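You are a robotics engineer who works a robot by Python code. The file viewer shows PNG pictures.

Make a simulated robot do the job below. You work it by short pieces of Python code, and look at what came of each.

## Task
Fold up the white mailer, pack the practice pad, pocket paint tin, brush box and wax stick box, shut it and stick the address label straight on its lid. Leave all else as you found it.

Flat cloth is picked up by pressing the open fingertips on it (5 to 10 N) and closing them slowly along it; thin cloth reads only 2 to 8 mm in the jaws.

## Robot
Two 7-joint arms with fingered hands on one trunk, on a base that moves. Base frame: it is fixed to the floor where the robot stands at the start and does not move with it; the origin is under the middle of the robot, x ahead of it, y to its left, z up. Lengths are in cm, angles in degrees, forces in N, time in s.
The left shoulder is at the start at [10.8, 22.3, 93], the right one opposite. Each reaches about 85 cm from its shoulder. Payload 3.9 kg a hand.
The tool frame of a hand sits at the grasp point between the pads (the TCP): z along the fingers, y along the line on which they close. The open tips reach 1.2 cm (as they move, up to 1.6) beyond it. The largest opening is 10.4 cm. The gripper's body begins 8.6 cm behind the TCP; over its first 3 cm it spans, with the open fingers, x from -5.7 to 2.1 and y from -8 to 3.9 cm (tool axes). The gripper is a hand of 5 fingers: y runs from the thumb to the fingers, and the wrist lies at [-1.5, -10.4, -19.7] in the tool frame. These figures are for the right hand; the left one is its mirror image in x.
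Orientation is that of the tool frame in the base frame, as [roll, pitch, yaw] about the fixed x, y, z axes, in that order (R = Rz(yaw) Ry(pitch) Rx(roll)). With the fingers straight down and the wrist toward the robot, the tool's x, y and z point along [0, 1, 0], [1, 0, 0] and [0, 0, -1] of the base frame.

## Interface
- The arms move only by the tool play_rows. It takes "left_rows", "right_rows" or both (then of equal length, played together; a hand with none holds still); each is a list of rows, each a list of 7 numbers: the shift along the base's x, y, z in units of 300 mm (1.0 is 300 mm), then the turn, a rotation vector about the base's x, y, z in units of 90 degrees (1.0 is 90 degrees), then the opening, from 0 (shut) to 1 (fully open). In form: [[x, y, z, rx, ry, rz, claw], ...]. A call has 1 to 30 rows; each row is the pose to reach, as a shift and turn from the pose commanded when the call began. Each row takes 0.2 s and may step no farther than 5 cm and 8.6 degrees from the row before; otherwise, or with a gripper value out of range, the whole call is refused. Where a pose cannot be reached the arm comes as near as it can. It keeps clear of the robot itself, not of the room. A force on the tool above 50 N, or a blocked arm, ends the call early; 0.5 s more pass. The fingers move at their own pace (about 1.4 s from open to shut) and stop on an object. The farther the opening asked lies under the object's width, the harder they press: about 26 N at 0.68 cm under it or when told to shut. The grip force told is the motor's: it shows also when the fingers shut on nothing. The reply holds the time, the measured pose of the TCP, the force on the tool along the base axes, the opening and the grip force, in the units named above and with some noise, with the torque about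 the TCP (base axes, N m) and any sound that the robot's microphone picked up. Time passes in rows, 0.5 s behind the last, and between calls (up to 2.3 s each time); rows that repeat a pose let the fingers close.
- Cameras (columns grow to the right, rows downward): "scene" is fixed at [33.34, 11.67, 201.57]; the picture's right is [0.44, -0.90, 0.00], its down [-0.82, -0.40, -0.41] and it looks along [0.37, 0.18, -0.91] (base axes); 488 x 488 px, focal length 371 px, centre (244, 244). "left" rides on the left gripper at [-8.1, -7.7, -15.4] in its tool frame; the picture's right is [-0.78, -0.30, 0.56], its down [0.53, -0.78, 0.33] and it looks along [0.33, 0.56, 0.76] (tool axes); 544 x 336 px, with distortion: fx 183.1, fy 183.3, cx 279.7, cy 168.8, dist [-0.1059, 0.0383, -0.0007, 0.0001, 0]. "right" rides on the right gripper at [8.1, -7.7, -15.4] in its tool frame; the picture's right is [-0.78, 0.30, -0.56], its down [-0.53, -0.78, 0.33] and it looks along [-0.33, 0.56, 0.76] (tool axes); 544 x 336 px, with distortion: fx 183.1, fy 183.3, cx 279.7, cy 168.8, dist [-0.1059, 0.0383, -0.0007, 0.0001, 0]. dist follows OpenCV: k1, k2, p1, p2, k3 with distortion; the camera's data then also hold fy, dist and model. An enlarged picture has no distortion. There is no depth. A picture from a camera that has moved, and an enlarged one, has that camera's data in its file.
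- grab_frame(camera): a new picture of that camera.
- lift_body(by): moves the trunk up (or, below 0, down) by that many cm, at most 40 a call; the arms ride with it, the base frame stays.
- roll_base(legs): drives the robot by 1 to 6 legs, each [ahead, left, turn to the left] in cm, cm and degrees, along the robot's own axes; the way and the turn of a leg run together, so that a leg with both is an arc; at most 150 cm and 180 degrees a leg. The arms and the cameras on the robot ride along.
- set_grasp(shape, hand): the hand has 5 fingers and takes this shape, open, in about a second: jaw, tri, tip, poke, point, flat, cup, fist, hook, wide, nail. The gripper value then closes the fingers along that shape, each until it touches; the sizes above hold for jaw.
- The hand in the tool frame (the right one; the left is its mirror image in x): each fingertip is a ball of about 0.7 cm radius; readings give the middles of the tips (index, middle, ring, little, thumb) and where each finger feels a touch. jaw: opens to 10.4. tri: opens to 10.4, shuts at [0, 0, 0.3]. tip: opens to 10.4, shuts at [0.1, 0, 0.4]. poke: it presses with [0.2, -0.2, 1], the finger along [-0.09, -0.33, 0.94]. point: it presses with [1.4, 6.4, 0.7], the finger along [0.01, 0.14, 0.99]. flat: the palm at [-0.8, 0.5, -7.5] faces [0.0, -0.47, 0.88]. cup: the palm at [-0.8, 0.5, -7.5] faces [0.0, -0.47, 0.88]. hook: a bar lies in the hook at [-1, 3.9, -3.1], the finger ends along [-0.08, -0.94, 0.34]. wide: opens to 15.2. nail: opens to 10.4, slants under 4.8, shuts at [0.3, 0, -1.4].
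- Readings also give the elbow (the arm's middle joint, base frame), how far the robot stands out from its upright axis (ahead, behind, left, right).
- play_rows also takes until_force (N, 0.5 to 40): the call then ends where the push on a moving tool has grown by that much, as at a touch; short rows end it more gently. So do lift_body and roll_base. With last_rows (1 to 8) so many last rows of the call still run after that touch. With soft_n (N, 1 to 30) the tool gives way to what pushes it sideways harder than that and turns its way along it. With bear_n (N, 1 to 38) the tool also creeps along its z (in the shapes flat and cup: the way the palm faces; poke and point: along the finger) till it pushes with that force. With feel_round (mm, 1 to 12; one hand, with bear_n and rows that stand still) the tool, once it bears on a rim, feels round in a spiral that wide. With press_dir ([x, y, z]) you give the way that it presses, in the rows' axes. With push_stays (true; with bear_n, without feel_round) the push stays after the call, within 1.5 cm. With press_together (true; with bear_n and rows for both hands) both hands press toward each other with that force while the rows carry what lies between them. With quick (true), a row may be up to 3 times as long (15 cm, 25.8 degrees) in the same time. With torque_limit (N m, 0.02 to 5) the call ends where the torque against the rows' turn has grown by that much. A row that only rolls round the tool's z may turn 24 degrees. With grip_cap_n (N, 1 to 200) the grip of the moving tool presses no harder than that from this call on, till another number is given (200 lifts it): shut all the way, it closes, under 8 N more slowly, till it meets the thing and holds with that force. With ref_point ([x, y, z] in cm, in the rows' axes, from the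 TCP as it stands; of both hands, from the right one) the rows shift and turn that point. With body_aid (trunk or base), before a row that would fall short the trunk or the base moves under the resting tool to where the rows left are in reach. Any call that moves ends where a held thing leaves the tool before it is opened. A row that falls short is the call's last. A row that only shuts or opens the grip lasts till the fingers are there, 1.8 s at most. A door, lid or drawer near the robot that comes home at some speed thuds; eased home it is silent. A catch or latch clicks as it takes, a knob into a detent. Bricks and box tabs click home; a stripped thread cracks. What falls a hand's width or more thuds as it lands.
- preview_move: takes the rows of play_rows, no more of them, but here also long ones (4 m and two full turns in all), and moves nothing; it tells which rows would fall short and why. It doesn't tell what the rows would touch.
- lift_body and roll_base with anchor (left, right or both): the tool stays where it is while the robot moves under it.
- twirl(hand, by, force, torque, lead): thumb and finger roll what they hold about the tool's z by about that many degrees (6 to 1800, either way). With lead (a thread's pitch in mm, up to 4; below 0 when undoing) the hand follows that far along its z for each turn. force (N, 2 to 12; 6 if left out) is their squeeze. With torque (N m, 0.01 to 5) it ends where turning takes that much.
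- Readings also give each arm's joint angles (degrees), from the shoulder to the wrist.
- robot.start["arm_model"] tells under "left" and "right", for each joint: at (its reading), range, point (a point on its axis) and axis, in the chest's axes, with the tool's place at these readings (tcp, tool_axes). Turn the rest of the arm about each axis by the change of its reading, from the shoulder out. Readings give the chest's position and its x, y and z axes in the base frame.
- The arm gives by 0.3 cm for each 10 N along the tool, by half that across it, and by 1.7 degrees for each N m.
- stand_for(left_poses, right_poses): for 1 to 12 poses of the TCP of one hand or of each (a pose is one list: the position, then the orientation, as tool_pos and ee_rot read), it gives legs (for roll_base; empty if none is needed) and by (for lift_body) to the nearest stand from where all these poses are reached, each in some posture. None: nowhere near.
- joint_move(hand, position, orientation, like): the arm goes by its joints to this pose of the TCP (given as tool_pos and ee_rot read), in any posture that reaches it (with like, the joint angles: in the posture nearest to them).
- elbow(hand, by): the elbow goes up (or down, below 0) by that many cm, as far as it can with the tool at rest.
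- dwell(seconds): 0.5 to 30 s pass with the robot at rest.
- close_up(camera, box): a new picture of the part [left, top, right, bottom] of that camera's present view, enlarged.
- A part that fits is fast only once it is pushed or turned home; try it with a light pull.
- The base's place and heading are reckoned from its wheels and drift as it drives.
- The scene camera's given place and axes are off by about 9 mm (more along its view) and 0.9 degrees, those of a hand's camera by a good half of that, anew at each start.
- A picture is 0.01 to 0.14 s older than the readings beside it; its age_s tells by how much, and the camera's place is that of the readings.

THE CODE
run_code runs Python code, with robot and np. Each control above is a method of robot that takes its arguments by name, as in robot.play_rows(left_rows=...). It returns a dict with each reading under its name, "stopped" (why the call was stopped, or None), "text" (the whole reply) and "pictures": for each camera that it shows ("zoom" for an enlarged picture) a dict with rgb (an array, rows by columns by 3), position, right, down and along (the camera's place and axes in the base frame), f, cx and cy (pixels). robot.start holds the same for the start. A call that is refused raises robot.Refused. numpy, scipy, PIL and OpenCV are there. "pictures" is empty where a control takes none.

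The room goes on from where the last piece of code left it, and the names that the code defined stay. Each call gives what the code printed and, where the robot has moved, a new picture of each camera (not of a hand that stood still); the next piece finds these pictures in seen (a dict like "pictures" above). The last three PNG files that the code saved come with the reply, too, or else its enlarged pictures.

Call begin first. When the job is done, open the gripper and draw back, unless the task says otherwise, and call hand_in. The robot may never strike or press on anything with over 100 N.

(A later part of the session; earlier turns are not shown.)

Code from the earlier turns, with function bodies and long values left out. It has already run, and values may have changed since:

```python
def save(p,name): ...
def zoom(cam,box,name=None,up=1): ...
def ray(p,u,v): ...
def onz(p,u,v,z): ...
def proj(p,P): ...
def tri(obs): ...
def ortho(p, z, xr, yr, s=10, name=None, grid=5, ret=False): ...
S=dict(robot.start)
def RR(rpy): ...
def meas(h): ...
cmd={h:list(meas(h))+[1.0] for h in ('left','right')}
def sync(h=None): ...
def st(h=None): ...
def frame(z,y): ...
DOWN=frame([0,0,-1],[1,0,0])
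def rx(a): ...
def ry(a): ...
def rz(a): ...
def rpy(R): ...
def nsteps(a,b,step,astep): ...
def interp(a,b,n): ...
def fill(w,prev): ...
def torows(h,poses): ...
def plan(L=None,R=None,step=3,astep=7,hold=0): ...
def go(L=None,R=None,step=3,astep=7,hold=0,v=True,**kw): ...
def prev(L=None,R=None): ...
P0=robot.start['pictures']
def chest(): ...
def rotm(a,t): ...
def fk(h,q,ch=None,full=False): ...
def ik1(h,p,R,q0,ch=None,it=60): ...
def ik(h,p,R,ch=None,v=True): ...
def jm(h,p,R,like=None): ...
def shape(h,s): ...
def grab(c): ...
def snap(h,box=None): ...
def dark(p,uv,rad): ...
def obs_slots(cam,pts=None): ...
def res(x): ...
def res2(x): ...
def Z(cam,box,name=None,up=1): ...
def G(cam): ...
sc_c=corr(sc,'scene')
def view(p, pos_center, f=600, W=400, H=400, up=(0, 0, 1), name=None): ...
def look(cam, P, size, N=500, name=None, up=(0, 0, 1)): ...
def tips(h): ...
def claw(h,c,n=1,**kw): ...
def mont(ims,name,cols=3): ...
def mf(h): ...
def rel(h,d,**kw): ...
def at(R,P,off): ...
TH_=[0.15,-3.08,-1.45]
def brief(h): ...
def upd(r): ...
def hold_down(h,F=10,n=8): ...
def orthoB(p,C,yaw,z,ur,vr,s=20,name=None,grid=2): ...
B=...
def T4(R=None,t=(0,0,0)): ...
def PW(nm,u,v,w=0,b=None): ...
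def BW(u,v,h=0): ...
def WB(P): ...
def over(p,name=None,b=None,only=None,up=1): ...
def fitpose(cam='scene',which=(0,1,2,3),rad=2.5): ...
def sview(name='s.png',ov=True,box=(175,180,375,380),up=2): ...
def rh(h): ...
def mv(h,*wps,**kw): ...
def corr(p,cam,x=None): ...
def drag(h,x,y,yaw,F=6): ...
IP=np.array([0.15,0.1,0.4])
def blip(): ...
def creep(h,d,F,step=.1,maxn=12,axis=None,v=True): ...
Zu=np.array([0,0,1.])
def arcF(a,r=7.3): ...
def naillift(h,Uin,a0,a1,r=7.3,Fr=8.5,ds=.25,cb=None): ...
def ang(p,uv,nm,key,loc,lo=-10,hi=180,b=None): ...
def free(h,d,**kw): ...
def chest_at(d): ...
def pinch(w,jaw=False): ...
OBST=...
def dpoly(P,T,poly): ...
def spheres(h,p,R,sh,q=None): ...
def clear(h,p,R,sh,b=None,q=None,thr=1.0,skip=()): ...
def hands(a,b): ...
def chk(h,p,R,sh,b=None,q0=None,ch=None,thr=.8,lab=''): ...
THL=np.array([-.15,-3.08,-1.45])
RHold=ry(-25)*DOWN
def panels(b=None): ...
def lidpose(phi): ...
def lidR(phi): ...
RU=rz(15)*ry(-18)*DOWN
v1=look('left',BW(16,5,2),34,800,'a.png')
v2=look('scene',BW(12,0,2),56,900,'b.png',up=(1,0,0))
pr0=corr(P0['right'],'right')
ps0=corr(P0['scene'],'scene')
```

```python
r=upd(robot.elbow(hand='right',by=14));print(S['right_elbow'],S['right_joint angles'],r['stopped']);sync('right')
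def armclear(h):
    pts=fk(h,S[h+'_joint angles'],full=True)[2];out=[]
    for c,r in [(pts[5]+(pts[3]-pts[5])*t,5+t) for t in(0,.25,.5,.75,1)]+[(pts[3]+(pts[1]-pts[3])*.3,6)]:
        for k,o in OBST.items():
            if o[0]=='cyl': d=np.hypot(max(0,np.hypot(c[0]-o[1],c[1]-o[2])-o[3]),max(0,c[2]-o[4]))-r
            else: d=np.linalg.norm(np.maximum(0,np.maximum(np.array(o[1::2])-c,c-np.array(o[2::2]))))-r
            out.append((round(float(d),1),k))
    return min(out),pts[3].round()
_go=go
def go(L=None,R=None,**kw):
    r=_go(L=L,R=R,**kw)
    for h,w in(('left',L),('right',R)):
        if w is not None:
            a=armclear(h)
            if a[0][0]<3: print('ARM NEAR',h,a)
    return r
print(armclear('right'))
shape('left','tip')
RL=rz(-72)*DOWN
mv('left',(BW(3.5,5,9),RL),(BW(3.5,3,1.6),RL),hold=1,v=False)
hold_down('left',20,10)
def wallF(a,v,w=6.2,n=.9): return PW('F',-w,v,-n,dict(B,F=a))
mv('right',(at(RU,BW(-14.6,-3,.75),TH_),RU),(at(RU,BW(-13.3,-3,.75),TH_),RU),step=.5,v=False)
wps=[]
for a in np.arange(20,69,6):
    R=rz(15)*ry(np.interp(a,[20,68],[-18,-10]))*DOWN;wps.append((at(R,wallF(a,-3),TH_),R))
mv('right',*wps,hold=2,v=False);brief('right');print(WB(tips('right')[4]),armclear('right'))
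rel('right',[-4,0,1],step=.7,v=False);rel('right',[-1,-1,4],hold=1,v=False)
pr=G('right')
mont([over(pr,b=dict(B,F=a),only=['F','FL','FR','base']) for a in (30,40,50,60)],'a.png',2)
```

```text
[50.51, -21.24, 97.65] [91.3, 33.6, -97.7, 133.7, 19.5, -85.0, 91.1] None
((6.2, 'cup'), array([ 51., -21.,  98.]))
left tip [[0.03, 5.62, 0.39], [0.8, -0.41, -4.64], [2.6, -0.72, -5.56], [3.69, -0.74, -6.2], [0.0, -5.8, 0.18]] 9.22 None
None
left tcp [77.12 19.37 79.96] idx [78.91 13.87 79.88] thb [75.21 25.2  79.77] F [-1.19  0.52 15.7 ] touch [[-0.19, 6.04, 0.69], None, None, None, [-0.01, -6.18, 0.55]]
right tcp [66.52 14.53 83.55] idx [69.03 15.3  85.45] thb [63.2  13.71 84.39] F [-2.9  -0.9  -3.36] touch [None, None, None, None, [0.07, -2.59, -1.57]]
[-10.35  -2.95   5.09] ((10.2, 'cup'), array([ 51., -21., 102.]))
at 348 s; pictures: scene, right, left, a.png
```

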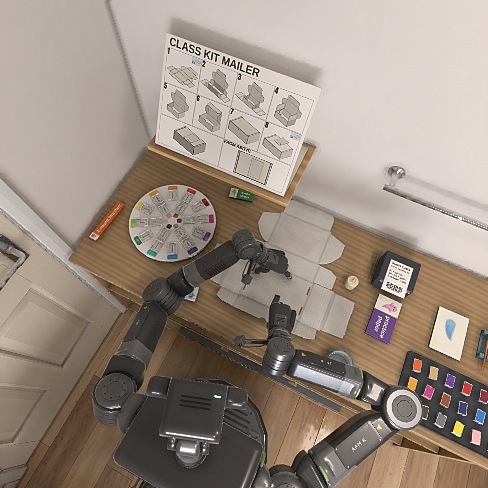

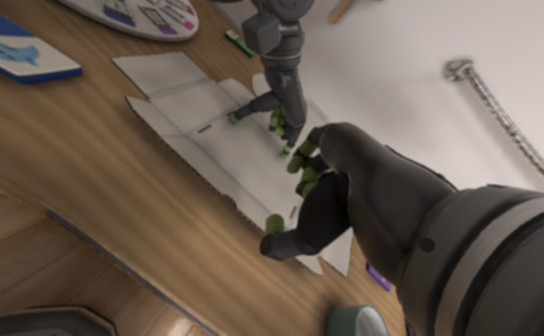

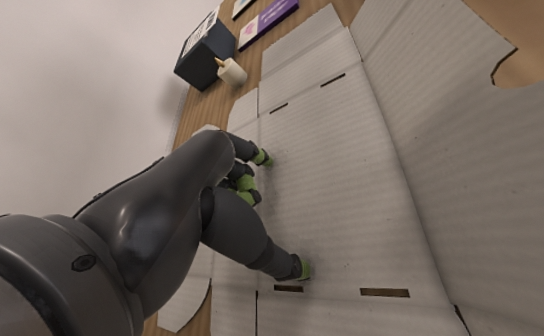

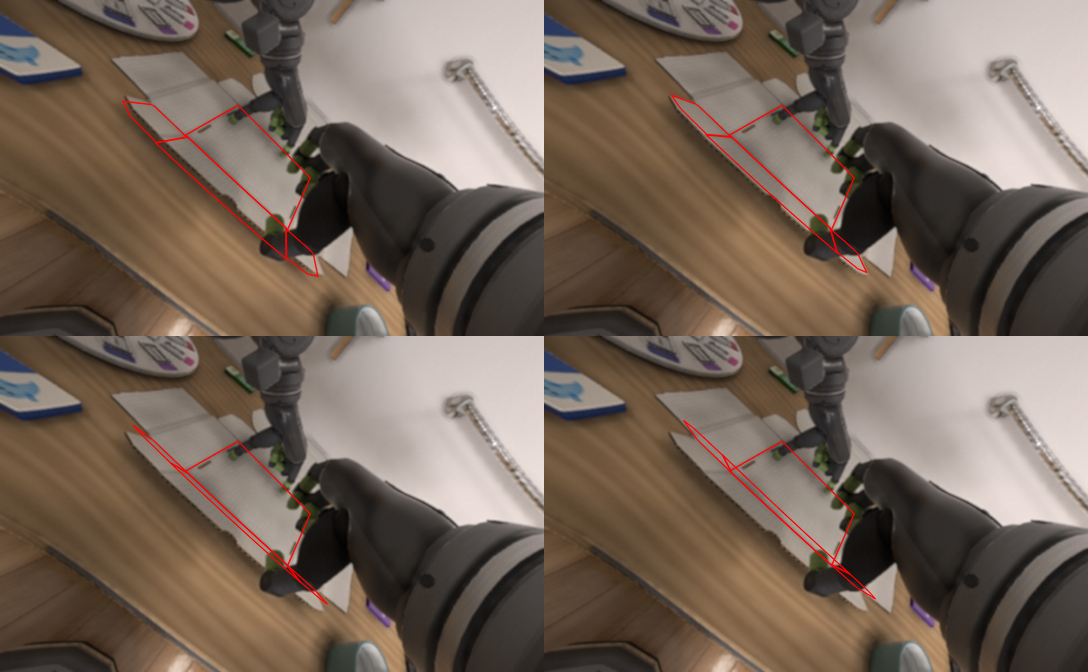

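```python
B['F']=38
fitpose('left',(1,2,3))
shape('right','jaw');claw('right',.25,2)
RP=rz(B['yaw']+4)*ry(-42)*DOWN
Pp=PW('F',-5.0,-2.8,0)
zt=RP.apply([0,0,1])
mv('right',(Pp-zt*5-zt*.3,RP),v=False);mv('right',(Pp-zt*.3,RP),step=.8,hold=1,v=False);brief('right');print(armclear('right'))
claw('right',0,3,grip_cap_n=15);brief('right');print(S['right_width'],S['right_gripper_force'])
free('left',[0,0,5]);mv('left',([72,36,97],rz(-55)*DOWN),v=False)
def carry(h,x,y,yaw,dz=0,**kw):
    p,R,_=cmd[h];Q=rz(yaw-B['yaw']);c=np.array([B['x'],B['y'],0])
    r=mv(h,(Q.apply(p-c)+[x,y,dz],Q*R),step=kw.pop('step',.6),astep=1.5,hold=2,v=False,**kw);brief(h)
    B['x'],B['y'],B['yaw']=x,y,yaw
carry('right',70.8,17.5,0,.15)
shape('left','nail');claw('left',.45,2)
fitpose('left',(0,1,2));over(G('left'),'a.png');
```

```text
pose [73.81 16.64  0.83] n 3 res [-0.   -0.04  0.03 -0.   -0.03  0.04]
right jaw [[0.5, 5.62, 0.31], [-1.06, 4.95, 0.36], [-2.84, 5.17, 0.21], [-4.3, 4.67, -1.49], [0.09, -5.7, 0.17]] 9.23 None
right tcp [62.71 13.56 82.5 ] idx [64.36 14.32 83.52] thb [61.39 13.5  80.86] F [ 0.9 -1.2  0.3] touch None
((3.1, 'cup'), array([ 52., -18.,  95.]))
right tcp [62.75 13.52 82.53] idx [63.15 14.16 82.58] thb [62.11 13.43 81.75] F [ 0.   -0.09 -0.03] touch [[0.59, -0.06, 0.4], [-1.02, -0.23, 0.37], [-2.65, -0.29, 0.07], None, [-0.03, -0.56, 0.1]]
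0.11 15.0
ARM NEAR right ((1.8, 'cup'), array([ 52., -15.,  93.]))
right tcp [59.63 14.68 82.62] idx [60.11 15.14 82.58] thb [58.99 14.6  81.84] F [-0.18  0.24  0.15] touch [[0.54, -0.01, 0.47], [-1.02, -0.28, 0.36], [-2.72, -0.39, 0.09], None, [0.0, -0.53, 0.05]]
left nail [[-0.02, 5.8, 0.2], [0.8, -0.41, -4.64], [2.6, -0.72, -5.56], [3.69, -0.74, -6.2], [0.05, -5.89, 0.17]] 9.17 None
pose [70.69 16.9  -4.09] n 3 res [ 0.04 -0.06 -0.03 -0.03 -0.01  0.09]
at 370 s; pictures: scene, right, left, a.png
```

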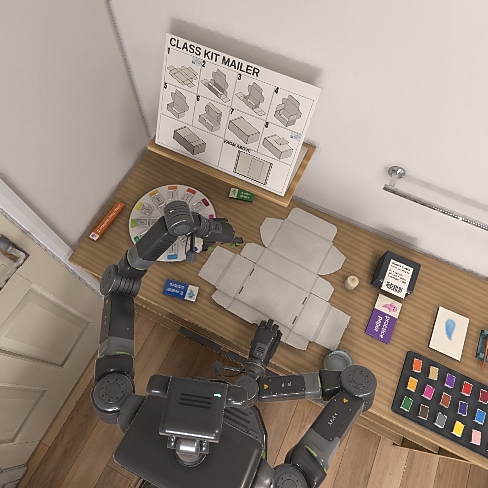

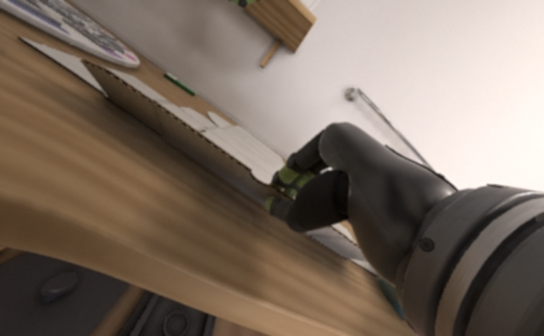

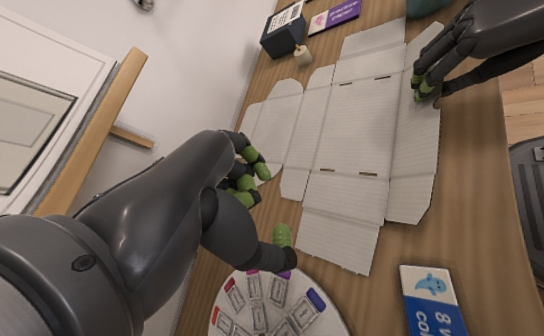

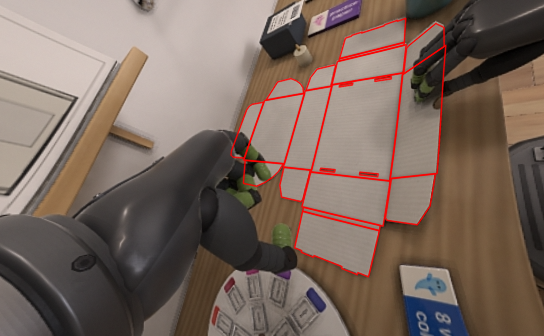

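```python
def elb(h,by):
    r=upd(robot.elbow(hand=h,by=by));print('elbow',S[h+'_elbow'],np.round(S[h+'_joint angles']),r['stopped'],armclear(h))
elb('right',9)
carry('right',71.0,17.5,1.5)
fitpose('left',(0,1,2))
z=Z('scene',[310,320,380,390]);im=np.asarray(z['rgb']).copy()
a=view(sc_c,[58.4,-9.9,85],f=2500,W=400,H=400,up=(1,0,0));b_=look('scene',[58.4,-9.9,85],400*121/2500,400,up=(1,0,0))
mont([a,b_],'a.png',2)
```

```text
elbow [52.35, -15.18, 93.54] [  84.   22. -108.  139.  -15. -115.   99.] None ((1.8, 'cup'), array([ 52., -15.,  93.]))
right tcp [59.9  14.16 82.51] idx [60.41 14.87 82.54] thb [59.27 14.03 81.73] F [ 0.05 -0.09  0.07] touch [[0.74, -0.06, 0.52], [-1.08, -0.21, 0.3], [-2.67, -0.55, 0.1], None, [0.03, -0.49, 0.16]]
pose [71.06 16.69 -2.58] n 3 res [ 0.04 -0.05 -0.03 -0.03 -0.01  0.08]
at 371 s; pictures: scene, right, a.png
```

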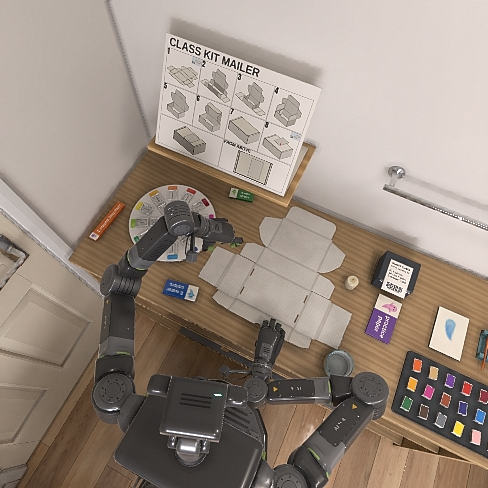

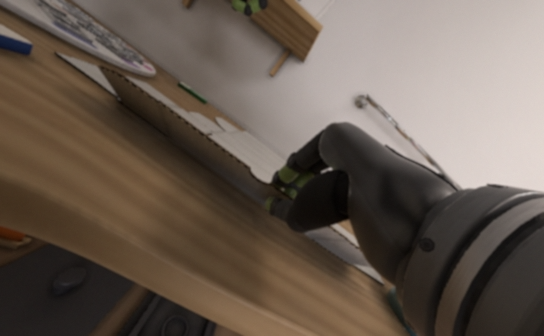

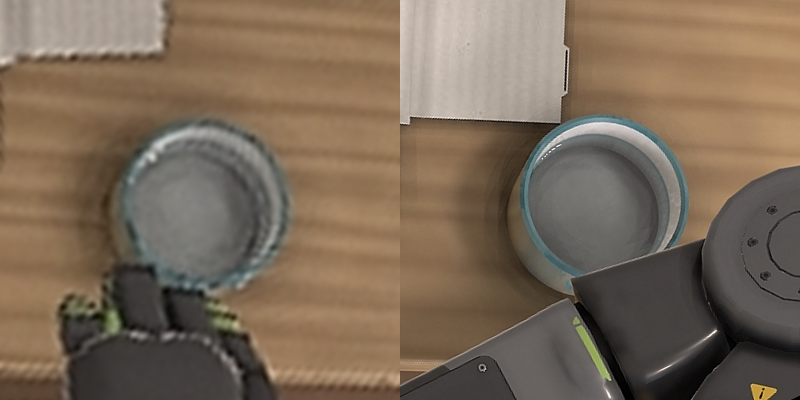

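```python
U=rz(B['yaw']).apply([1,0,0]);Vv=np.cross(Zu,U)
pR0=cmd['right'][0].copy();RR0=cmd['right'][1]
mv('right',(pR0+U*.5+Zu*3,),(pR0+U*2.2+Zu*10.5,),step=.7,hold=2,v=False);brief('right');print(armclear('right'))
mv('left',(BW(19,22,9),lidR(0)),hold=1,v=False);print(armclear('left'))
v1=look('left',BW(18,8,2),26,800,'a.png')
v2=look('scene',BW(18,5,2),36,800,'b.png',up=(1,0,0))
```

```text
right tcp [62.42 14.1  93.08] idx [62.92 14.84 93.04] thb [61.9  14.11 92.34] F [ 0.2  -0.28 -0.35] touch [[0.82, 0.04, 0.46], [-1.01, -0.24, 0.19], [-2.64, -0.5, 0.01], None, [0.02, -0.33, 0.28]]
((10.3, 'cup'), array([ 52., -20., 102.]))
((3.8, 'shelf'), array([51., 52., 92.]))
at 377 s; pictures: scene, right, left, a.png, b.png
```

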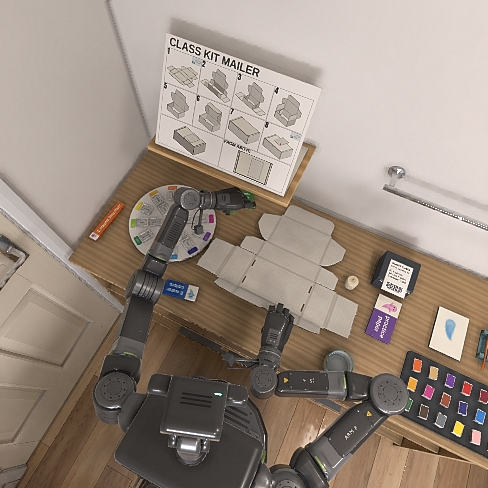

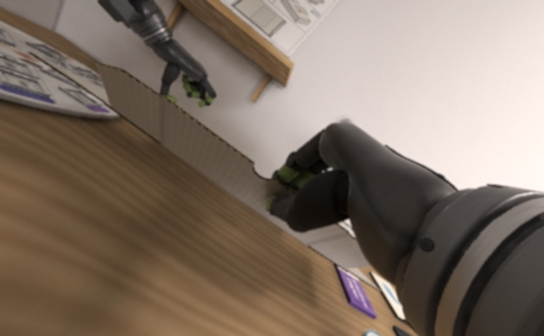

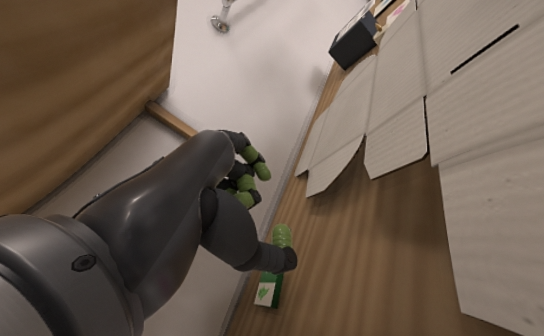

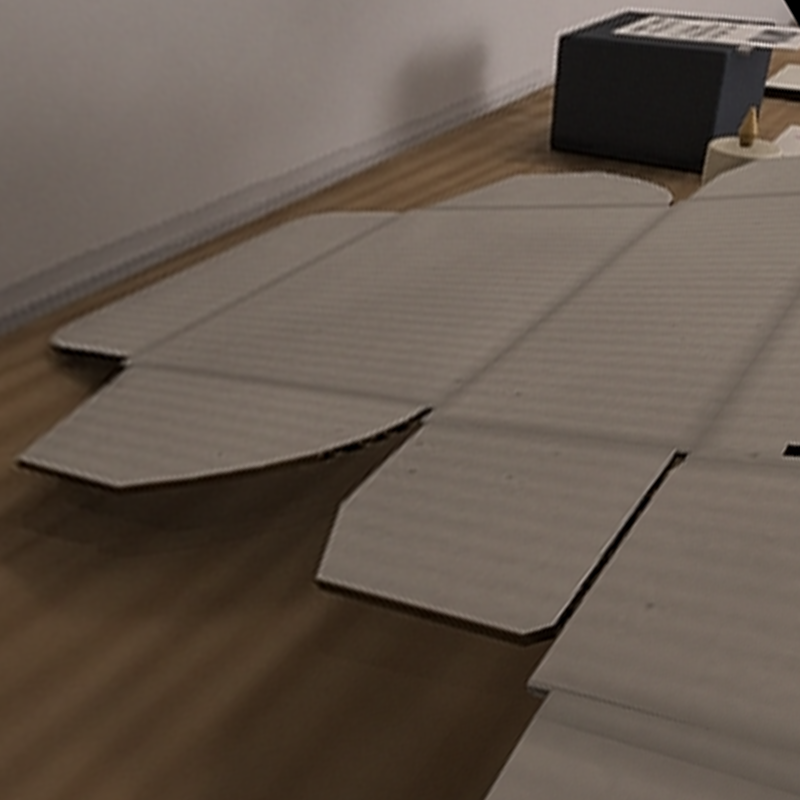

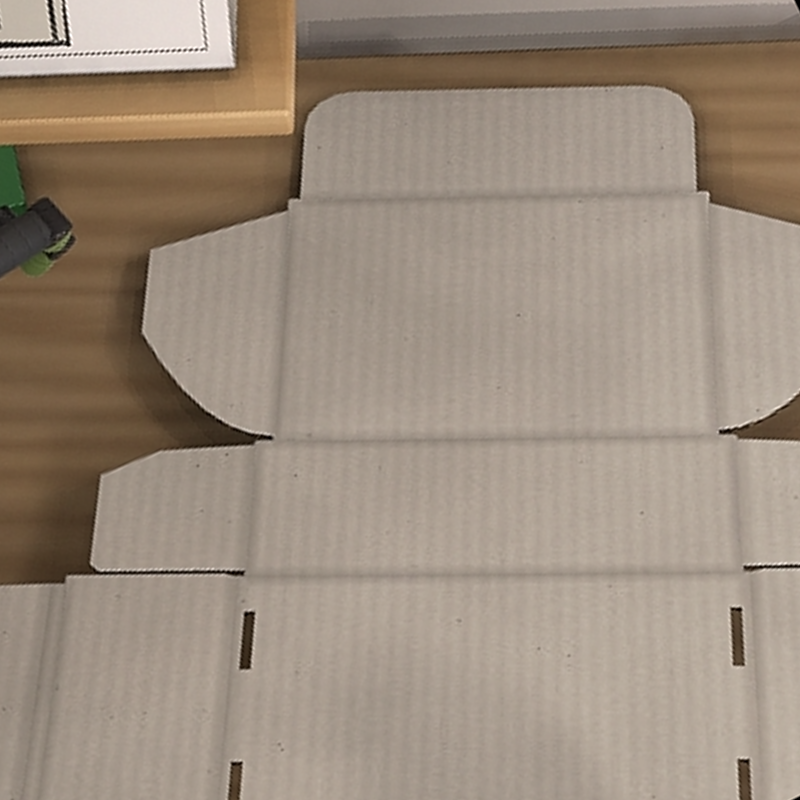

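```python
for k,a,b in [('flap far',(20,462),(149,251)),('flap near',(120,486),(142,333)),('lidcrease L',(431,409),(272,437)),('backcrease L',(686,454),(245,574)),('side corner',(528,688),(66,576)),('ear',(316,579),(101,475))]:
    P,e=tri([(v1,*a),(v2,*b)]);print(k,P,WB(P),e)
R=lidR(0);p=at(R,BW(22,14.6,.8),THL)
for c,r,n in spheres('left',p,R,'nail',ik1('left',p,R,S['left_joint angles'])[0]): print(n,WB(c).round(1),r,end='; ')
```

```text
flap far [97.35 32.55 81.06] [25.55 17.02  1.76] [0.08, 0.08]
flap near [92.67 32.59 82.11] [20.87 16.85  2.81] [0.0, 0.0]
lidcrease L [86.77 26.4  83.23] [15.26 10.4   3.93] [0.0, 0.0]
backcrease L [79.65 27.23 84.93] [ 8.11 10.91  5.63] [0.0, 0.0]
side corner [79.84 34.97 84.86] [ 7.95 18.66  5.56] [0.02, 0.02]
ear [85.03 33.88 83.71] [13.18 17.8   4.41] [0.04, 0.04]
wrist [12.9 26.4 13.7] 5.2; flange [16.2 22.5 11.3] 4; palm [19.3 18.8  9.7] 3.6; k1 [20.2 13.3  9.4] 1.5; k2 [22.1 14.4  9.9] 1.5; k4 [23.7 16.2 10.3] 1.5; tb [18.  18.2  6.5] 1.6; cam [ 7.3 18.1  9.6] 2.6; mast [11.  19.6 10.3] 1.2; p2 [24.2 11.5  6.7] 1; p3 [25.4 12.7  7.3] 1; p4 [26.3 14.3  7.8] 1; t2 [22.7 14.   5. ] 0.65; d2 [23.6 12.9  5. ] 0.7; t3 [23.6 15.4  5.9] 0.65; t4 [24.1 16.3  6.7] 0.6; tm [19.4 17.2  4. ] 1.1; ti [20.8 16.4  0.8] 0.8; T [22.  14.6  0.8] 0.8; ip [24.1  9.3  7.4] 0.9; id [24.9  8.9  5.2] 0.7; I [24.7  9.8  3.5] 0.72; fore [ 5.4 25.9 14.7] 5.25; fore [-2.1 25.3 15.8] 5.5; fore [-9.6 24.7 16.8] 5.75; fore [-17.1  24.1  17.8] 6;
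at 377 s; pictures: none, as the robot has not moved
```

```python
elb('left',6)
R=lidR(0)
mv('left',(at(R,BW(21.5,20,4),THL),R),(at(R,BW(22,18.7,1.15),THL),R),step=1,hold=1,v=False);brief('left');print(armclear('left'));brief('right')
mv('left',(at(R,BW(22,15.7,1.15),THL),R),step=.4,hold=2,v=False);brief('left');brief('right');print(WB(tips('left')[4]))
look('left',BW(22,15.5,2),12,600,'a.png');
```

```text
elbow [50.38, 56.8, 98.11] [ 90.  34. -66.  49. 121. -51. -69.] None ((3.8, 'shelf'), array([50., 57., 98.]))
left tcp [95.63 31.67 80.95] idx [96.27 29.59 83.54] thb [93.68 34.54 80.91] F [0.2 0.4 0. ] touch None
((8.6, 'shelf'), array([55., 43., 98.]))
right tcp [62.42 14.06 93.08] idx [62.84 14.75 93.14] thb [61.79 13.92 92.37] F [-0.5  0.3  0.5] touch [[0.65, -0.02, 0.33], [-1.08, -0.2, 0.19], [-2.64, -0.53, 0.02], None, [-0.13, -0.35, 0.22]]
left tcp [95.2  28.89 81.02] idx [95.84 26.81 83.61] thb [93.25 31.77 80.98] F [ 0.06 -0.01 -0.12] touch None
right tcp [62.42 14.07 93.09] idx [62.84 14.76 93.15] thb [61.79 13.93 92.38] F [-0.23  0.12 -0.29] touch [[0.75, 0.02, 0.29], [-1.04, -0.25, 0.19], [-2.61, -0.58, -0.07], None, [-0.12, -0.42, 0.27]]
[21.49 16.06  1.68]
at 385 s; pictures: scene, left, a.png
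```

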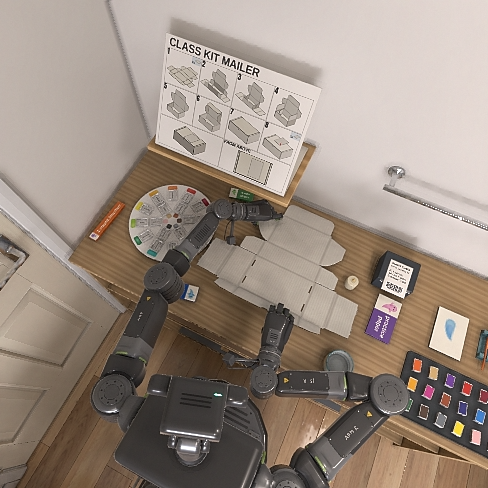

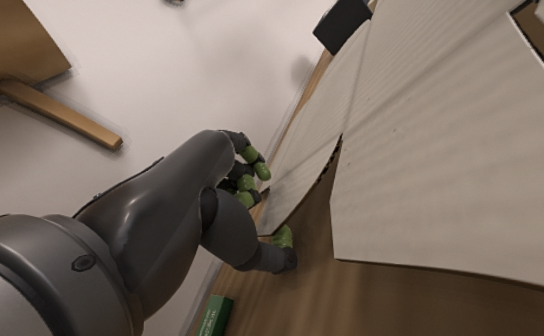

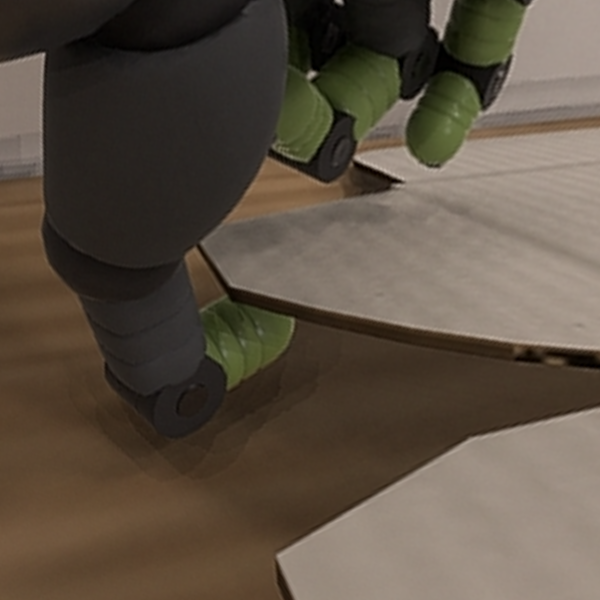

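```python
print(cmd['left'][0],S['left_tool_pos'],np.degrees((meas('left')[1]*cmd['left'][1].inv()).as_rotvec()))
sync('left');R=lidR(0)
mv('left',(at(R,BW(22,15.45,1.2),THL),R),step=.3,hold=2,v=False);brief('left');print(WB(tips('left')[4]))
mv('right',(pR0+U*.9+Zu*3,),(pR0+U*.55+Zu*.1,),step=.7,hold=2,v=False);brief('right');brief('left');print(armclear('right'))
claw('right',.3,2)
mv('right',(cmd['right'][0]-RR0.apply([0,0,3.5]),),(cmd['right'][0]+[-2,0,10],RHold),v=False);print(armclear('right'))
fitpose('right',(0,1,2,3))
look('left',BW(22,15.5,2),12,500,'a.png');over(G('right'),'b.png');
```

```text
[95.66 28.57 80.6 ] [95.2, 28.89, 81.02] [0.02 0.07 0.1 ]
left tcp [95.63 28.23 80.67] idx [96.27 26.15 83.26] thb [93.68 31.1  80.63] F [ 0.35  0.   -0.49] touch None
[21.95 15.41  1.33]
right tcp [60.49 14.2  82.64] idx [60.9  14.85 82.58] thb [59.89 14.16 81.79] F [ 0.42 -0.32  0.61] touch [[0.61, -0.04, 0.53], [-0.9, -0.31, 0.3], [-2.7, -0.55, 0.09], None, [-0.08, -0.49, 0.16]]
left tcp [95.64 28.27 80.66] idx [96.28 26.19 83.25] thb [93.76 31.03 80.45] F [-0.22  0.16 -0.5 ] touch [None, None, None, None, [-0.1, -2.82, -2.17]]
((3.5, 'cup'), array([ 51., -19.,  95.]))
!! right off 8.15 19.5
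((4.2, 'cup'), array([ 52., -18.,  96.]))
pose [72.95 16.9  -5.87] n 4 res [-0.24 -0.89 -0.02  0.48 -0.35  0.39  0.61  0.03]
at 392 s; pictures: scene, right, left, a.png, b.png
```

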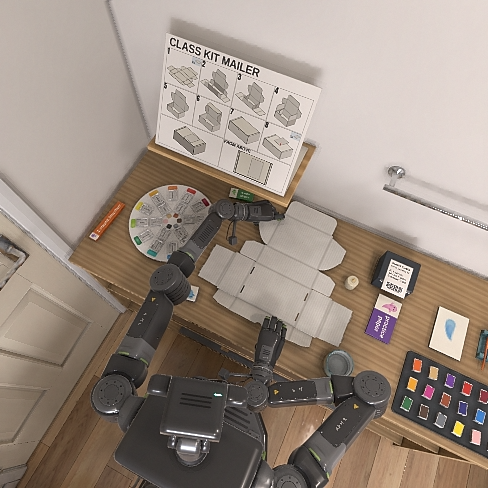

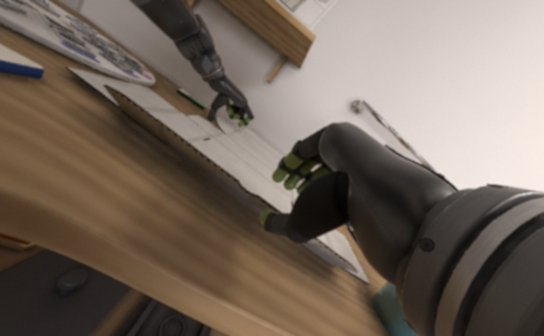

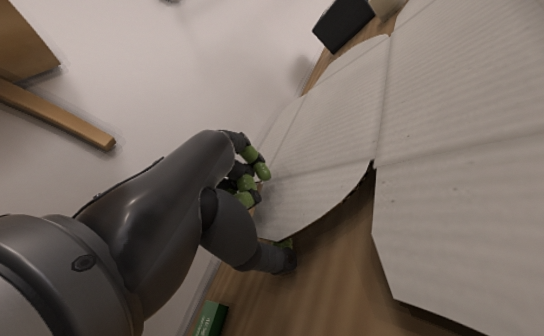

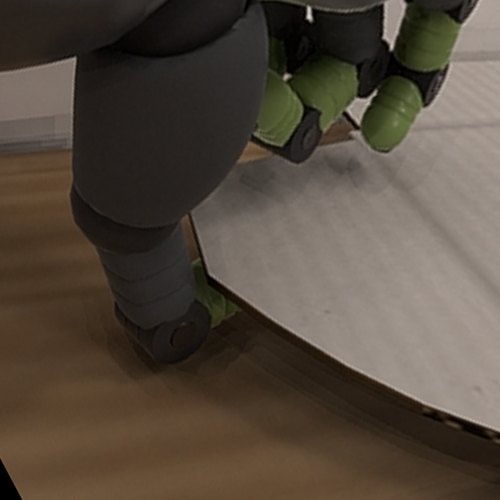

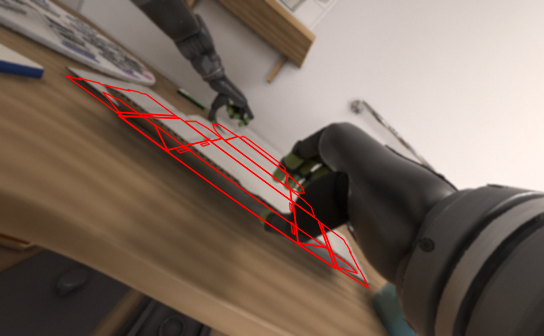

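```python
st();print(S['text'][-700:]);sync('right')
prev(R=[(cmd['right'][0]+[0,-2,5],None),([64,10,94],RHold)]);blip()
```

```text
left p [95.57, 28.38, 80.55] r [152.7, -10.7, 32.3] F [-0.4, -0.5, -0.8] w 4.68 g 0.1 j [89, 11, -64, 18, 124, -50, -86]
right p [59.03, 13.97, 84.59] r [138.1, -0.1, 99.8] F [0.0, 0.1, 0.0] w 3.13 g 0.1 j [89, 27, -109, 144, -13, -109, 99]
_shape: jaw
right_fingertips: [[0.63, 2.26, 0.37], [-1.07, 2.23, 0.43], [-2.69, 2.33, 0.02], [-4.29, 2.45, -1.19], [0.02, -2.38, 0.33]]
right_joint angles: [88.7, 27.3, -109.0, 144.3, -13.3, -108.8, 99.1]
right_elbow: [51.71, -18.05, 96.11]
right hand out of reach, approached as far as the arm can: row 2 (row 2: joint 4 at its end (1 is at the shoulder); short by 1.0 cm and 0.0 degrees)
right joints allow a turn about the tool's z of: [10.0, 0.0]
trunk travel left (down, up): [-15.7, 23.4]
robot x, y, heading: [16.13, 17.73, 0.1]
stands out: [83.5, 42.9, 33.3, 43.0]
chest position: [19.23, 17.72, 103.7]
chest axes: [[0.9803, 0.001, -0.1976], [-0.0011, 1.0, -0.0004], [0.1976, 0.0006, 0.9803]]
right hand would fall short: row 1, 2 (row 1: joint 4 at its end (1 is at the shoulder); short by 5.3 cm and 0.0 degrees; another posture of the arm reaches the last pose; with body_aid the robot looks for a place from which the rows are in reach)
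right fingertips at the last pose, as now bent (base frame): [[66.1, 10.6, 94.5], [66.0, 8.9, 94.5], [65.9, 7.3, 94.9], [65.6, 5.7, 96.1], [61.8, 10.0, 92.6]]
at 392 s; pictures: scene
```

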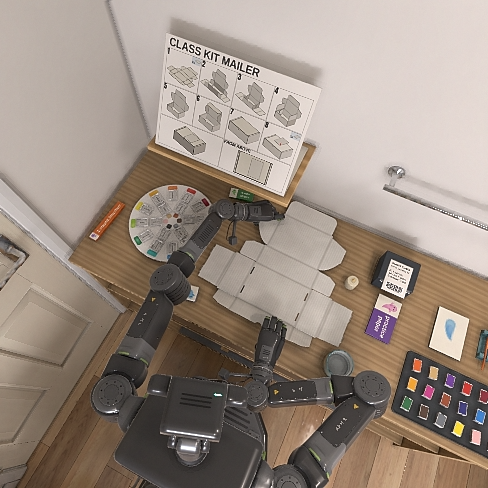

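```python
tb=tips('right')[4];TJ=np.array(S['right_fingertips'][4])
R1=rz(8)*ry(-28)*DOWN;R2=rz(5)*ry(-10)*DOWN
mv('right',(at(R1,tb+[-.2,0,2.5],TJ),R1),(at(R2,tb+[0,0,7],TJ),R2),([66,10,93],R2),step=1.5,hold=1)
shape('right','poke')
B['x'],B['y'],B['yaw']=71.6,17.2,-2
fitpose('right',(0,1),rad=2);fitpose('scene',(2,3,1))
over(G('right'),'b.png',up=2);
```

```text
!! right off 11.12 27.7
  > left_touch: [-, -, -, -, [-0.08, -2.71, -2.18]] | right hand out of reach, approached as far as the arm can: row 2 (row 2: joint 4 at its end (1 is at the shoulder); short by 0.8 cm and 5.0 degrees) | right joints allow a turn about the tool's z of: [10.0, 0.0]
right p [59.24, 14.09, 85.17] r [142.5, 0.1, 98.7] F [-0.5, 0.0, -1.0] w 3.14 g 0.1 j [90, 27, -103, 144, -4, -109, 98]
right poke [[0.25, 0.38, 0.4], [-1.0, -0.4, -4.06], [-2.5, -0.65, -4.89], [-3.84, -0.84, -5.58], [1.31, 0.12, -3.67]] 0.0 None
pose [72.85 17.47 -0.83] n 2 res [-1.32  0.02  1.32 -0.02]
pose [72.13 17.02 -2.42] n 3 res [ 0.    0.02 -0.    0.07  0.   -0.09]
at 394 s; pictures: scene, right, b.png
```

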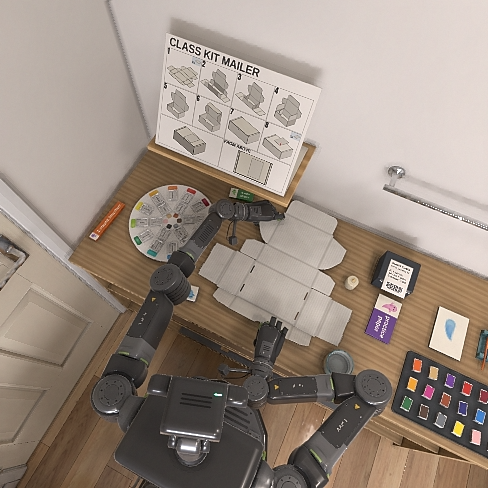

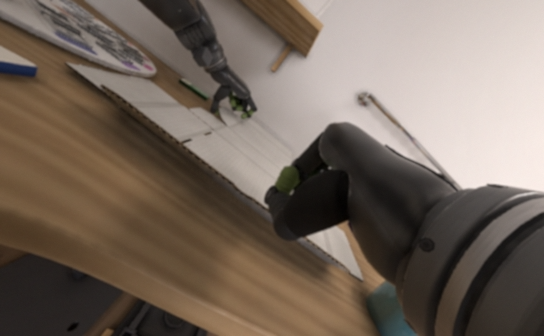

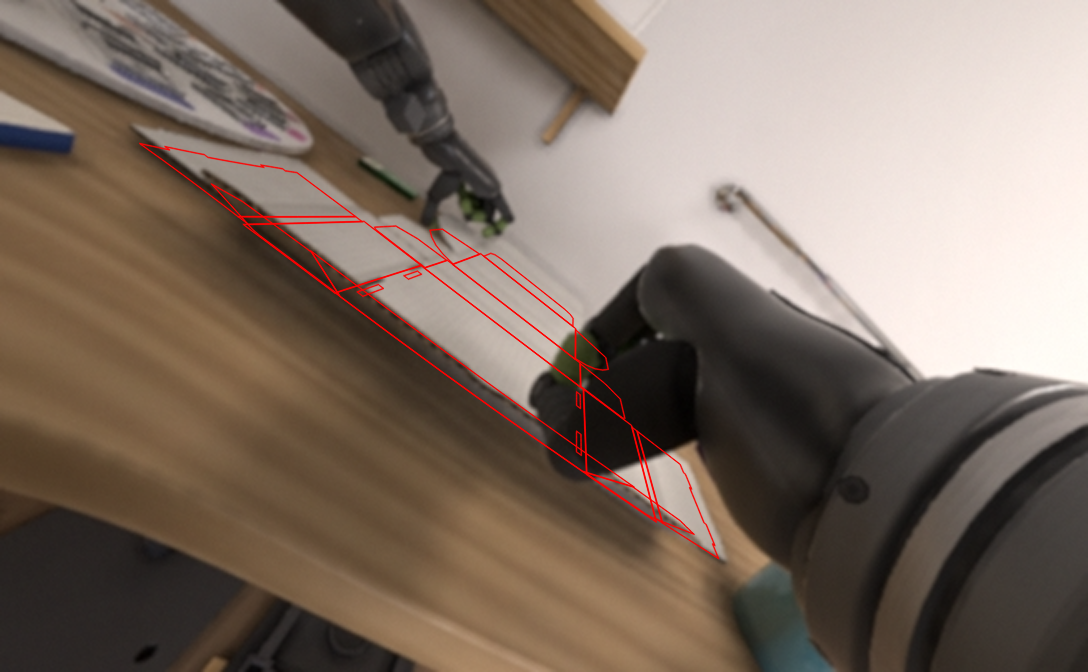

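```python
class Short(Exception): pass
def go(L=None,R=None,**kw):
    r=_go(L=L,R=R,**kw)
    short='out of reach' in r['text']
    for h,w in(('left',L),('right',R)):
        if w is not None:
            a=armclear(h)
            if a[0][0]<3: print('ARM NEAR',h,a)
            p,Rm=meas(h)
            if np.linalg.norm(p-cmd[h][0])>2.2 or np.degrees((Rm*cmd[h][1].inv()).magnitude())>5: short=True
    if short or (r['stopped'] and 'until_force' not in kw):
        print([l for l in r['text'].split('\n') if l.split(':')[0] not in robot.start]);sync('left') if L is not None else None;sync('right') if R is not None else None
        blip();raise Short(r['stopped'])
    return r
sync('right')
mv('right',([65,14,87.5],None),([68,13,91],RHold),step=1.5,hold=1);print(armclear('right'))
RHold=rz(B['yaw'])*ry(-22)*DOWN
b=dict(lidpose(120)[2]);PHold=at(RHold,BW(-2.3,-5,.58),IP)
chk('right',PHold,RHold,'poke',b,thr=1.5);blip()
```

```text
> left_touch: [-, -, -, -, [0.03, -2.76, -2.06]] | right joints allow a turn about the tool's z of: [80.0, -250.0]
right p [68.07, 12.97, 90.93] r [155.0, 0.1, 90.1] F [-0.2, 0.6, -0.5] w 0.0 g 0.0 j [100, 29, -86, 127, 29, -99, 91]
((11.4, 'cup'), array([ 53., -19., 103.]))
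 right [69.4 12.  80.2] [ 90  29 -95 121  17 -93  96] err 0.0 m 22 [(-0.0, 'I', 'base'), (0.2, 'I', 'table'), (1.2, 'tk', 'F')]
at 398 s; pictures: scene, right
```

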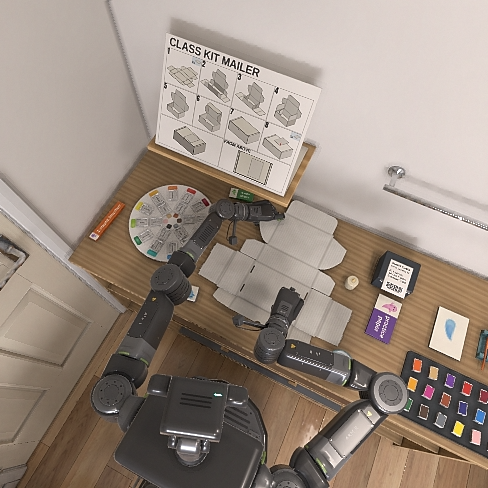

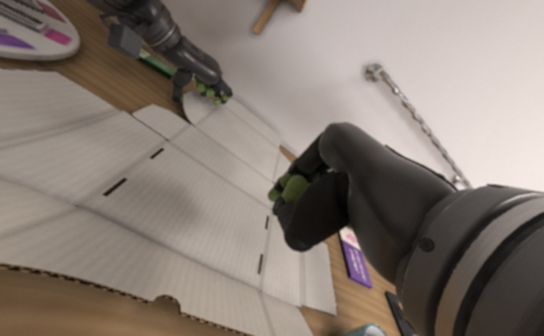

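```python
mv('right',(PHold+[0,0,1.2],RHold),step=1.5,hold=1,v=False)
hold_down('right',22,12);print(armclear('right'))
fitpose('scene',(0,2,3,1),rad=1.5);brief('left');print(WB(tips('left')[4]))
p,R,b=lidpose(6)
print(WB(p+R.apply(THL)))
v2=look('scene',BW(12,3,2),50,800,None,up=(1,0,0));over(v2,'b.png',b=b)
look('left',BW(22,15.5,2),12,400,'a.png');
```

```text
None
right tcp [69.33 12.06 80.16] idx [69.49 12.26 79.84] thb [67.37 12.74 83.82] F [-2.59 -0.98 16.56] touch [[0.53, 0.48, 1.11], None, None, None, None]
((4.4, 'cup'), array([ 51., -19.,  97.]))
pose [72.03 17.04 -2.28] n 3 res [ 0.03 -0.04 -0.    0.05 -0.02 -0.01]
left tcp [95.42 28.33 80.78] idx [96.06 26.25 83.37] thb [93.5  31.18 80.62] F [ 0.33  0.01 -0.93] touch [None, None, None, None, [-0.1, -2.77, -1.95]]
[20.89 14.99  1.32]
[21.84 14.63  0.69]
at 403 s; pictures: scene, right, b.png, a.png
```

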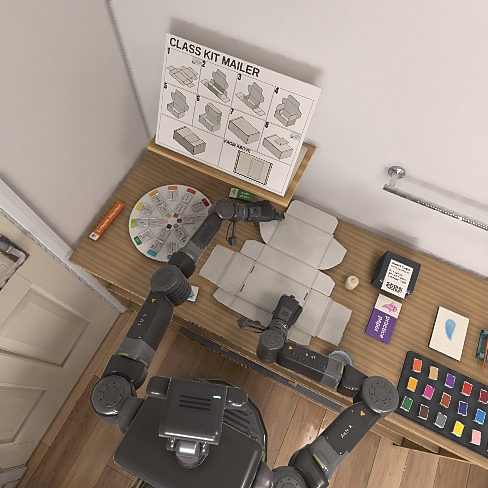

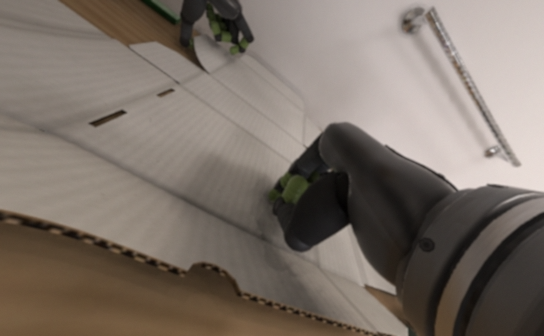

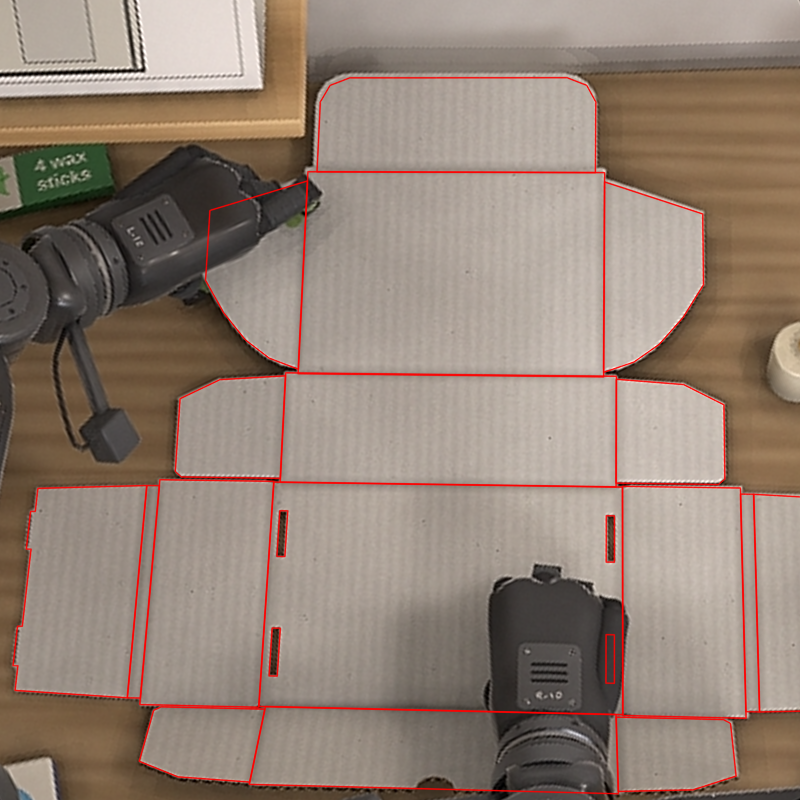

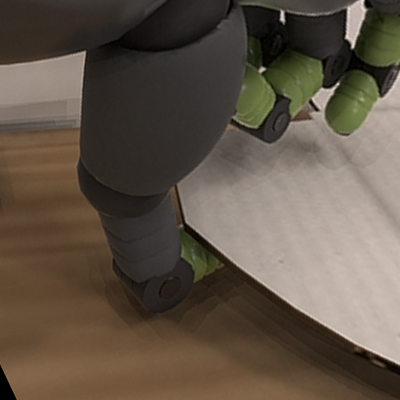

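```python
sync('left')
mv('left',*[lidpose(a)[:2] for a in (11,16,22,28,34,40,45)],step=1.2,hold=2,v=False);brief('left');brief('right');print(armclear('left'))
b=lidpose(45)[2]
over(G('right'),'b.png',b=b,up=2)
look('left',tips('left')[4],12,400,'a.png');
```

```text
ARM NEAR left ((2.7, 'shelf'), array([52., 53., 97.]))
left tcp [88.12 27.66 91.09] idx [86.21 25.63 93.  ] thb [88.27 31.07 90.91] F [ 1.53  0.19 -0.55] touch [None, None, None, None, [-0.19, -2.6, -1.94]]
right tcp [69.4  12.15 80.03] idx [69.6  12.32 79.8 ] thb [67.45 12.82 83.7 ] F [-6.09 -2.18 21.27] touch [[0.43, 0.4, 1.01], None, None, None, None]
((2.7, 'shelf'), array([52., 53., 97.]))
at 407 s; pictures: scene, left, b.png, a.png
```

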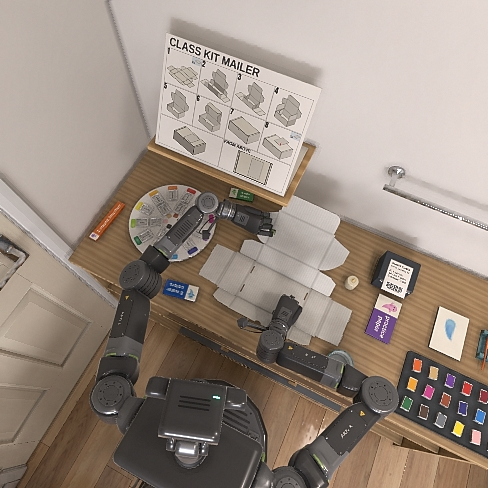

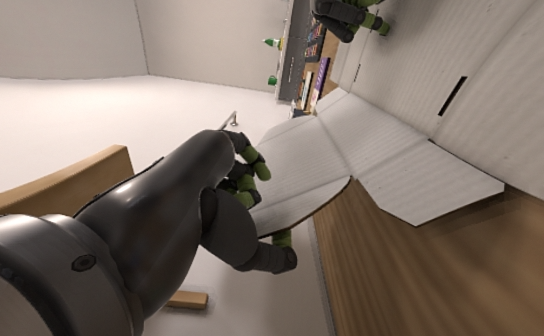

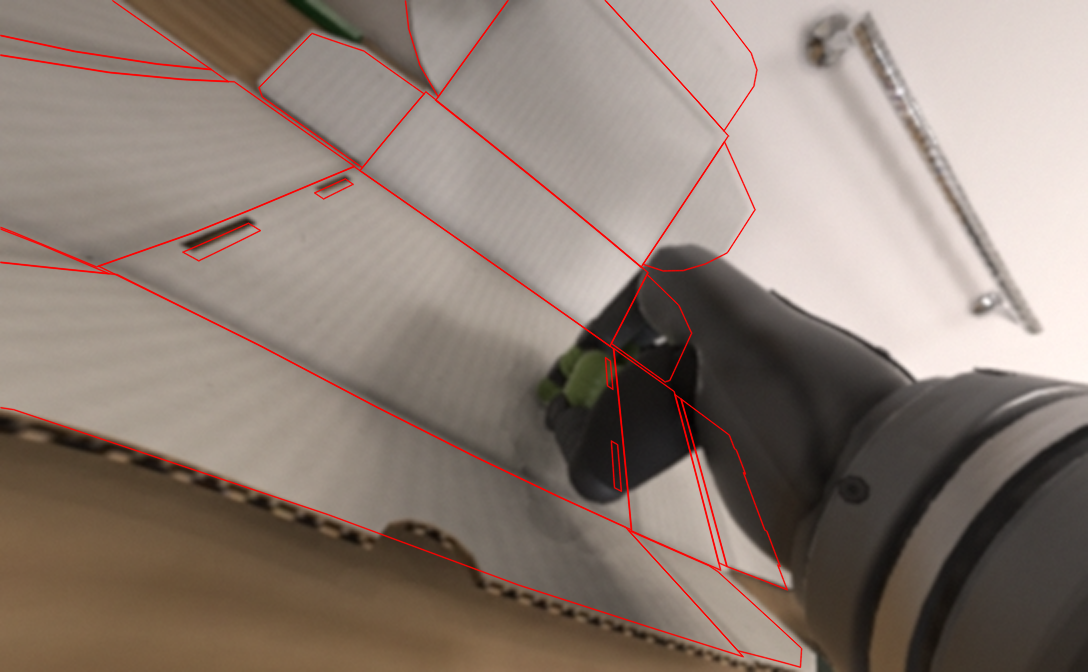

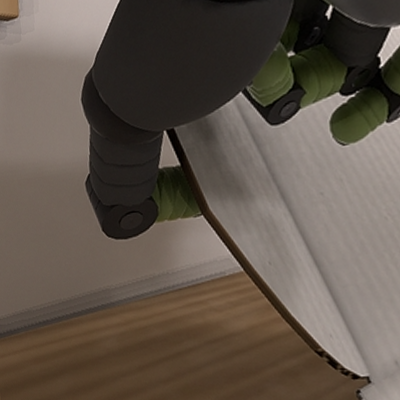

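```python
mv('left',*[lidpose(a)[:2] for a in np.arange(50,101,5)],step=1.2,hold=2,v=False);brief('left');brief('right');print(armclear('left'))
b=lidpose(100)[2]
over(G('left'),'b.png',b=b,up=2)
v2=look('scene',BW(0,3,8),50,700,'a.png',up=(1,0,0))
```

```text
left tcp [75.25 28.17 92.88] idx [72.58 26.18 93.45] thb [75.49 31.55 92.75] F [1.55 0.05 0.02] touch [None, None, None, None, [-0.39, -2.55, -1.74]]
right tcp [69.49 11.96 79.93] idx [69.99 12.16 79.76] thb [67.54 12.65 83.59] F [-2.96 -1.14 21.3 ] touch [[0.35, 0.62, 0.98], None, None, None, None]
((8.0, 'table'), array([40., 64., 90.]))
at 412 s; pictures: scene, left, b.png, a.png
```

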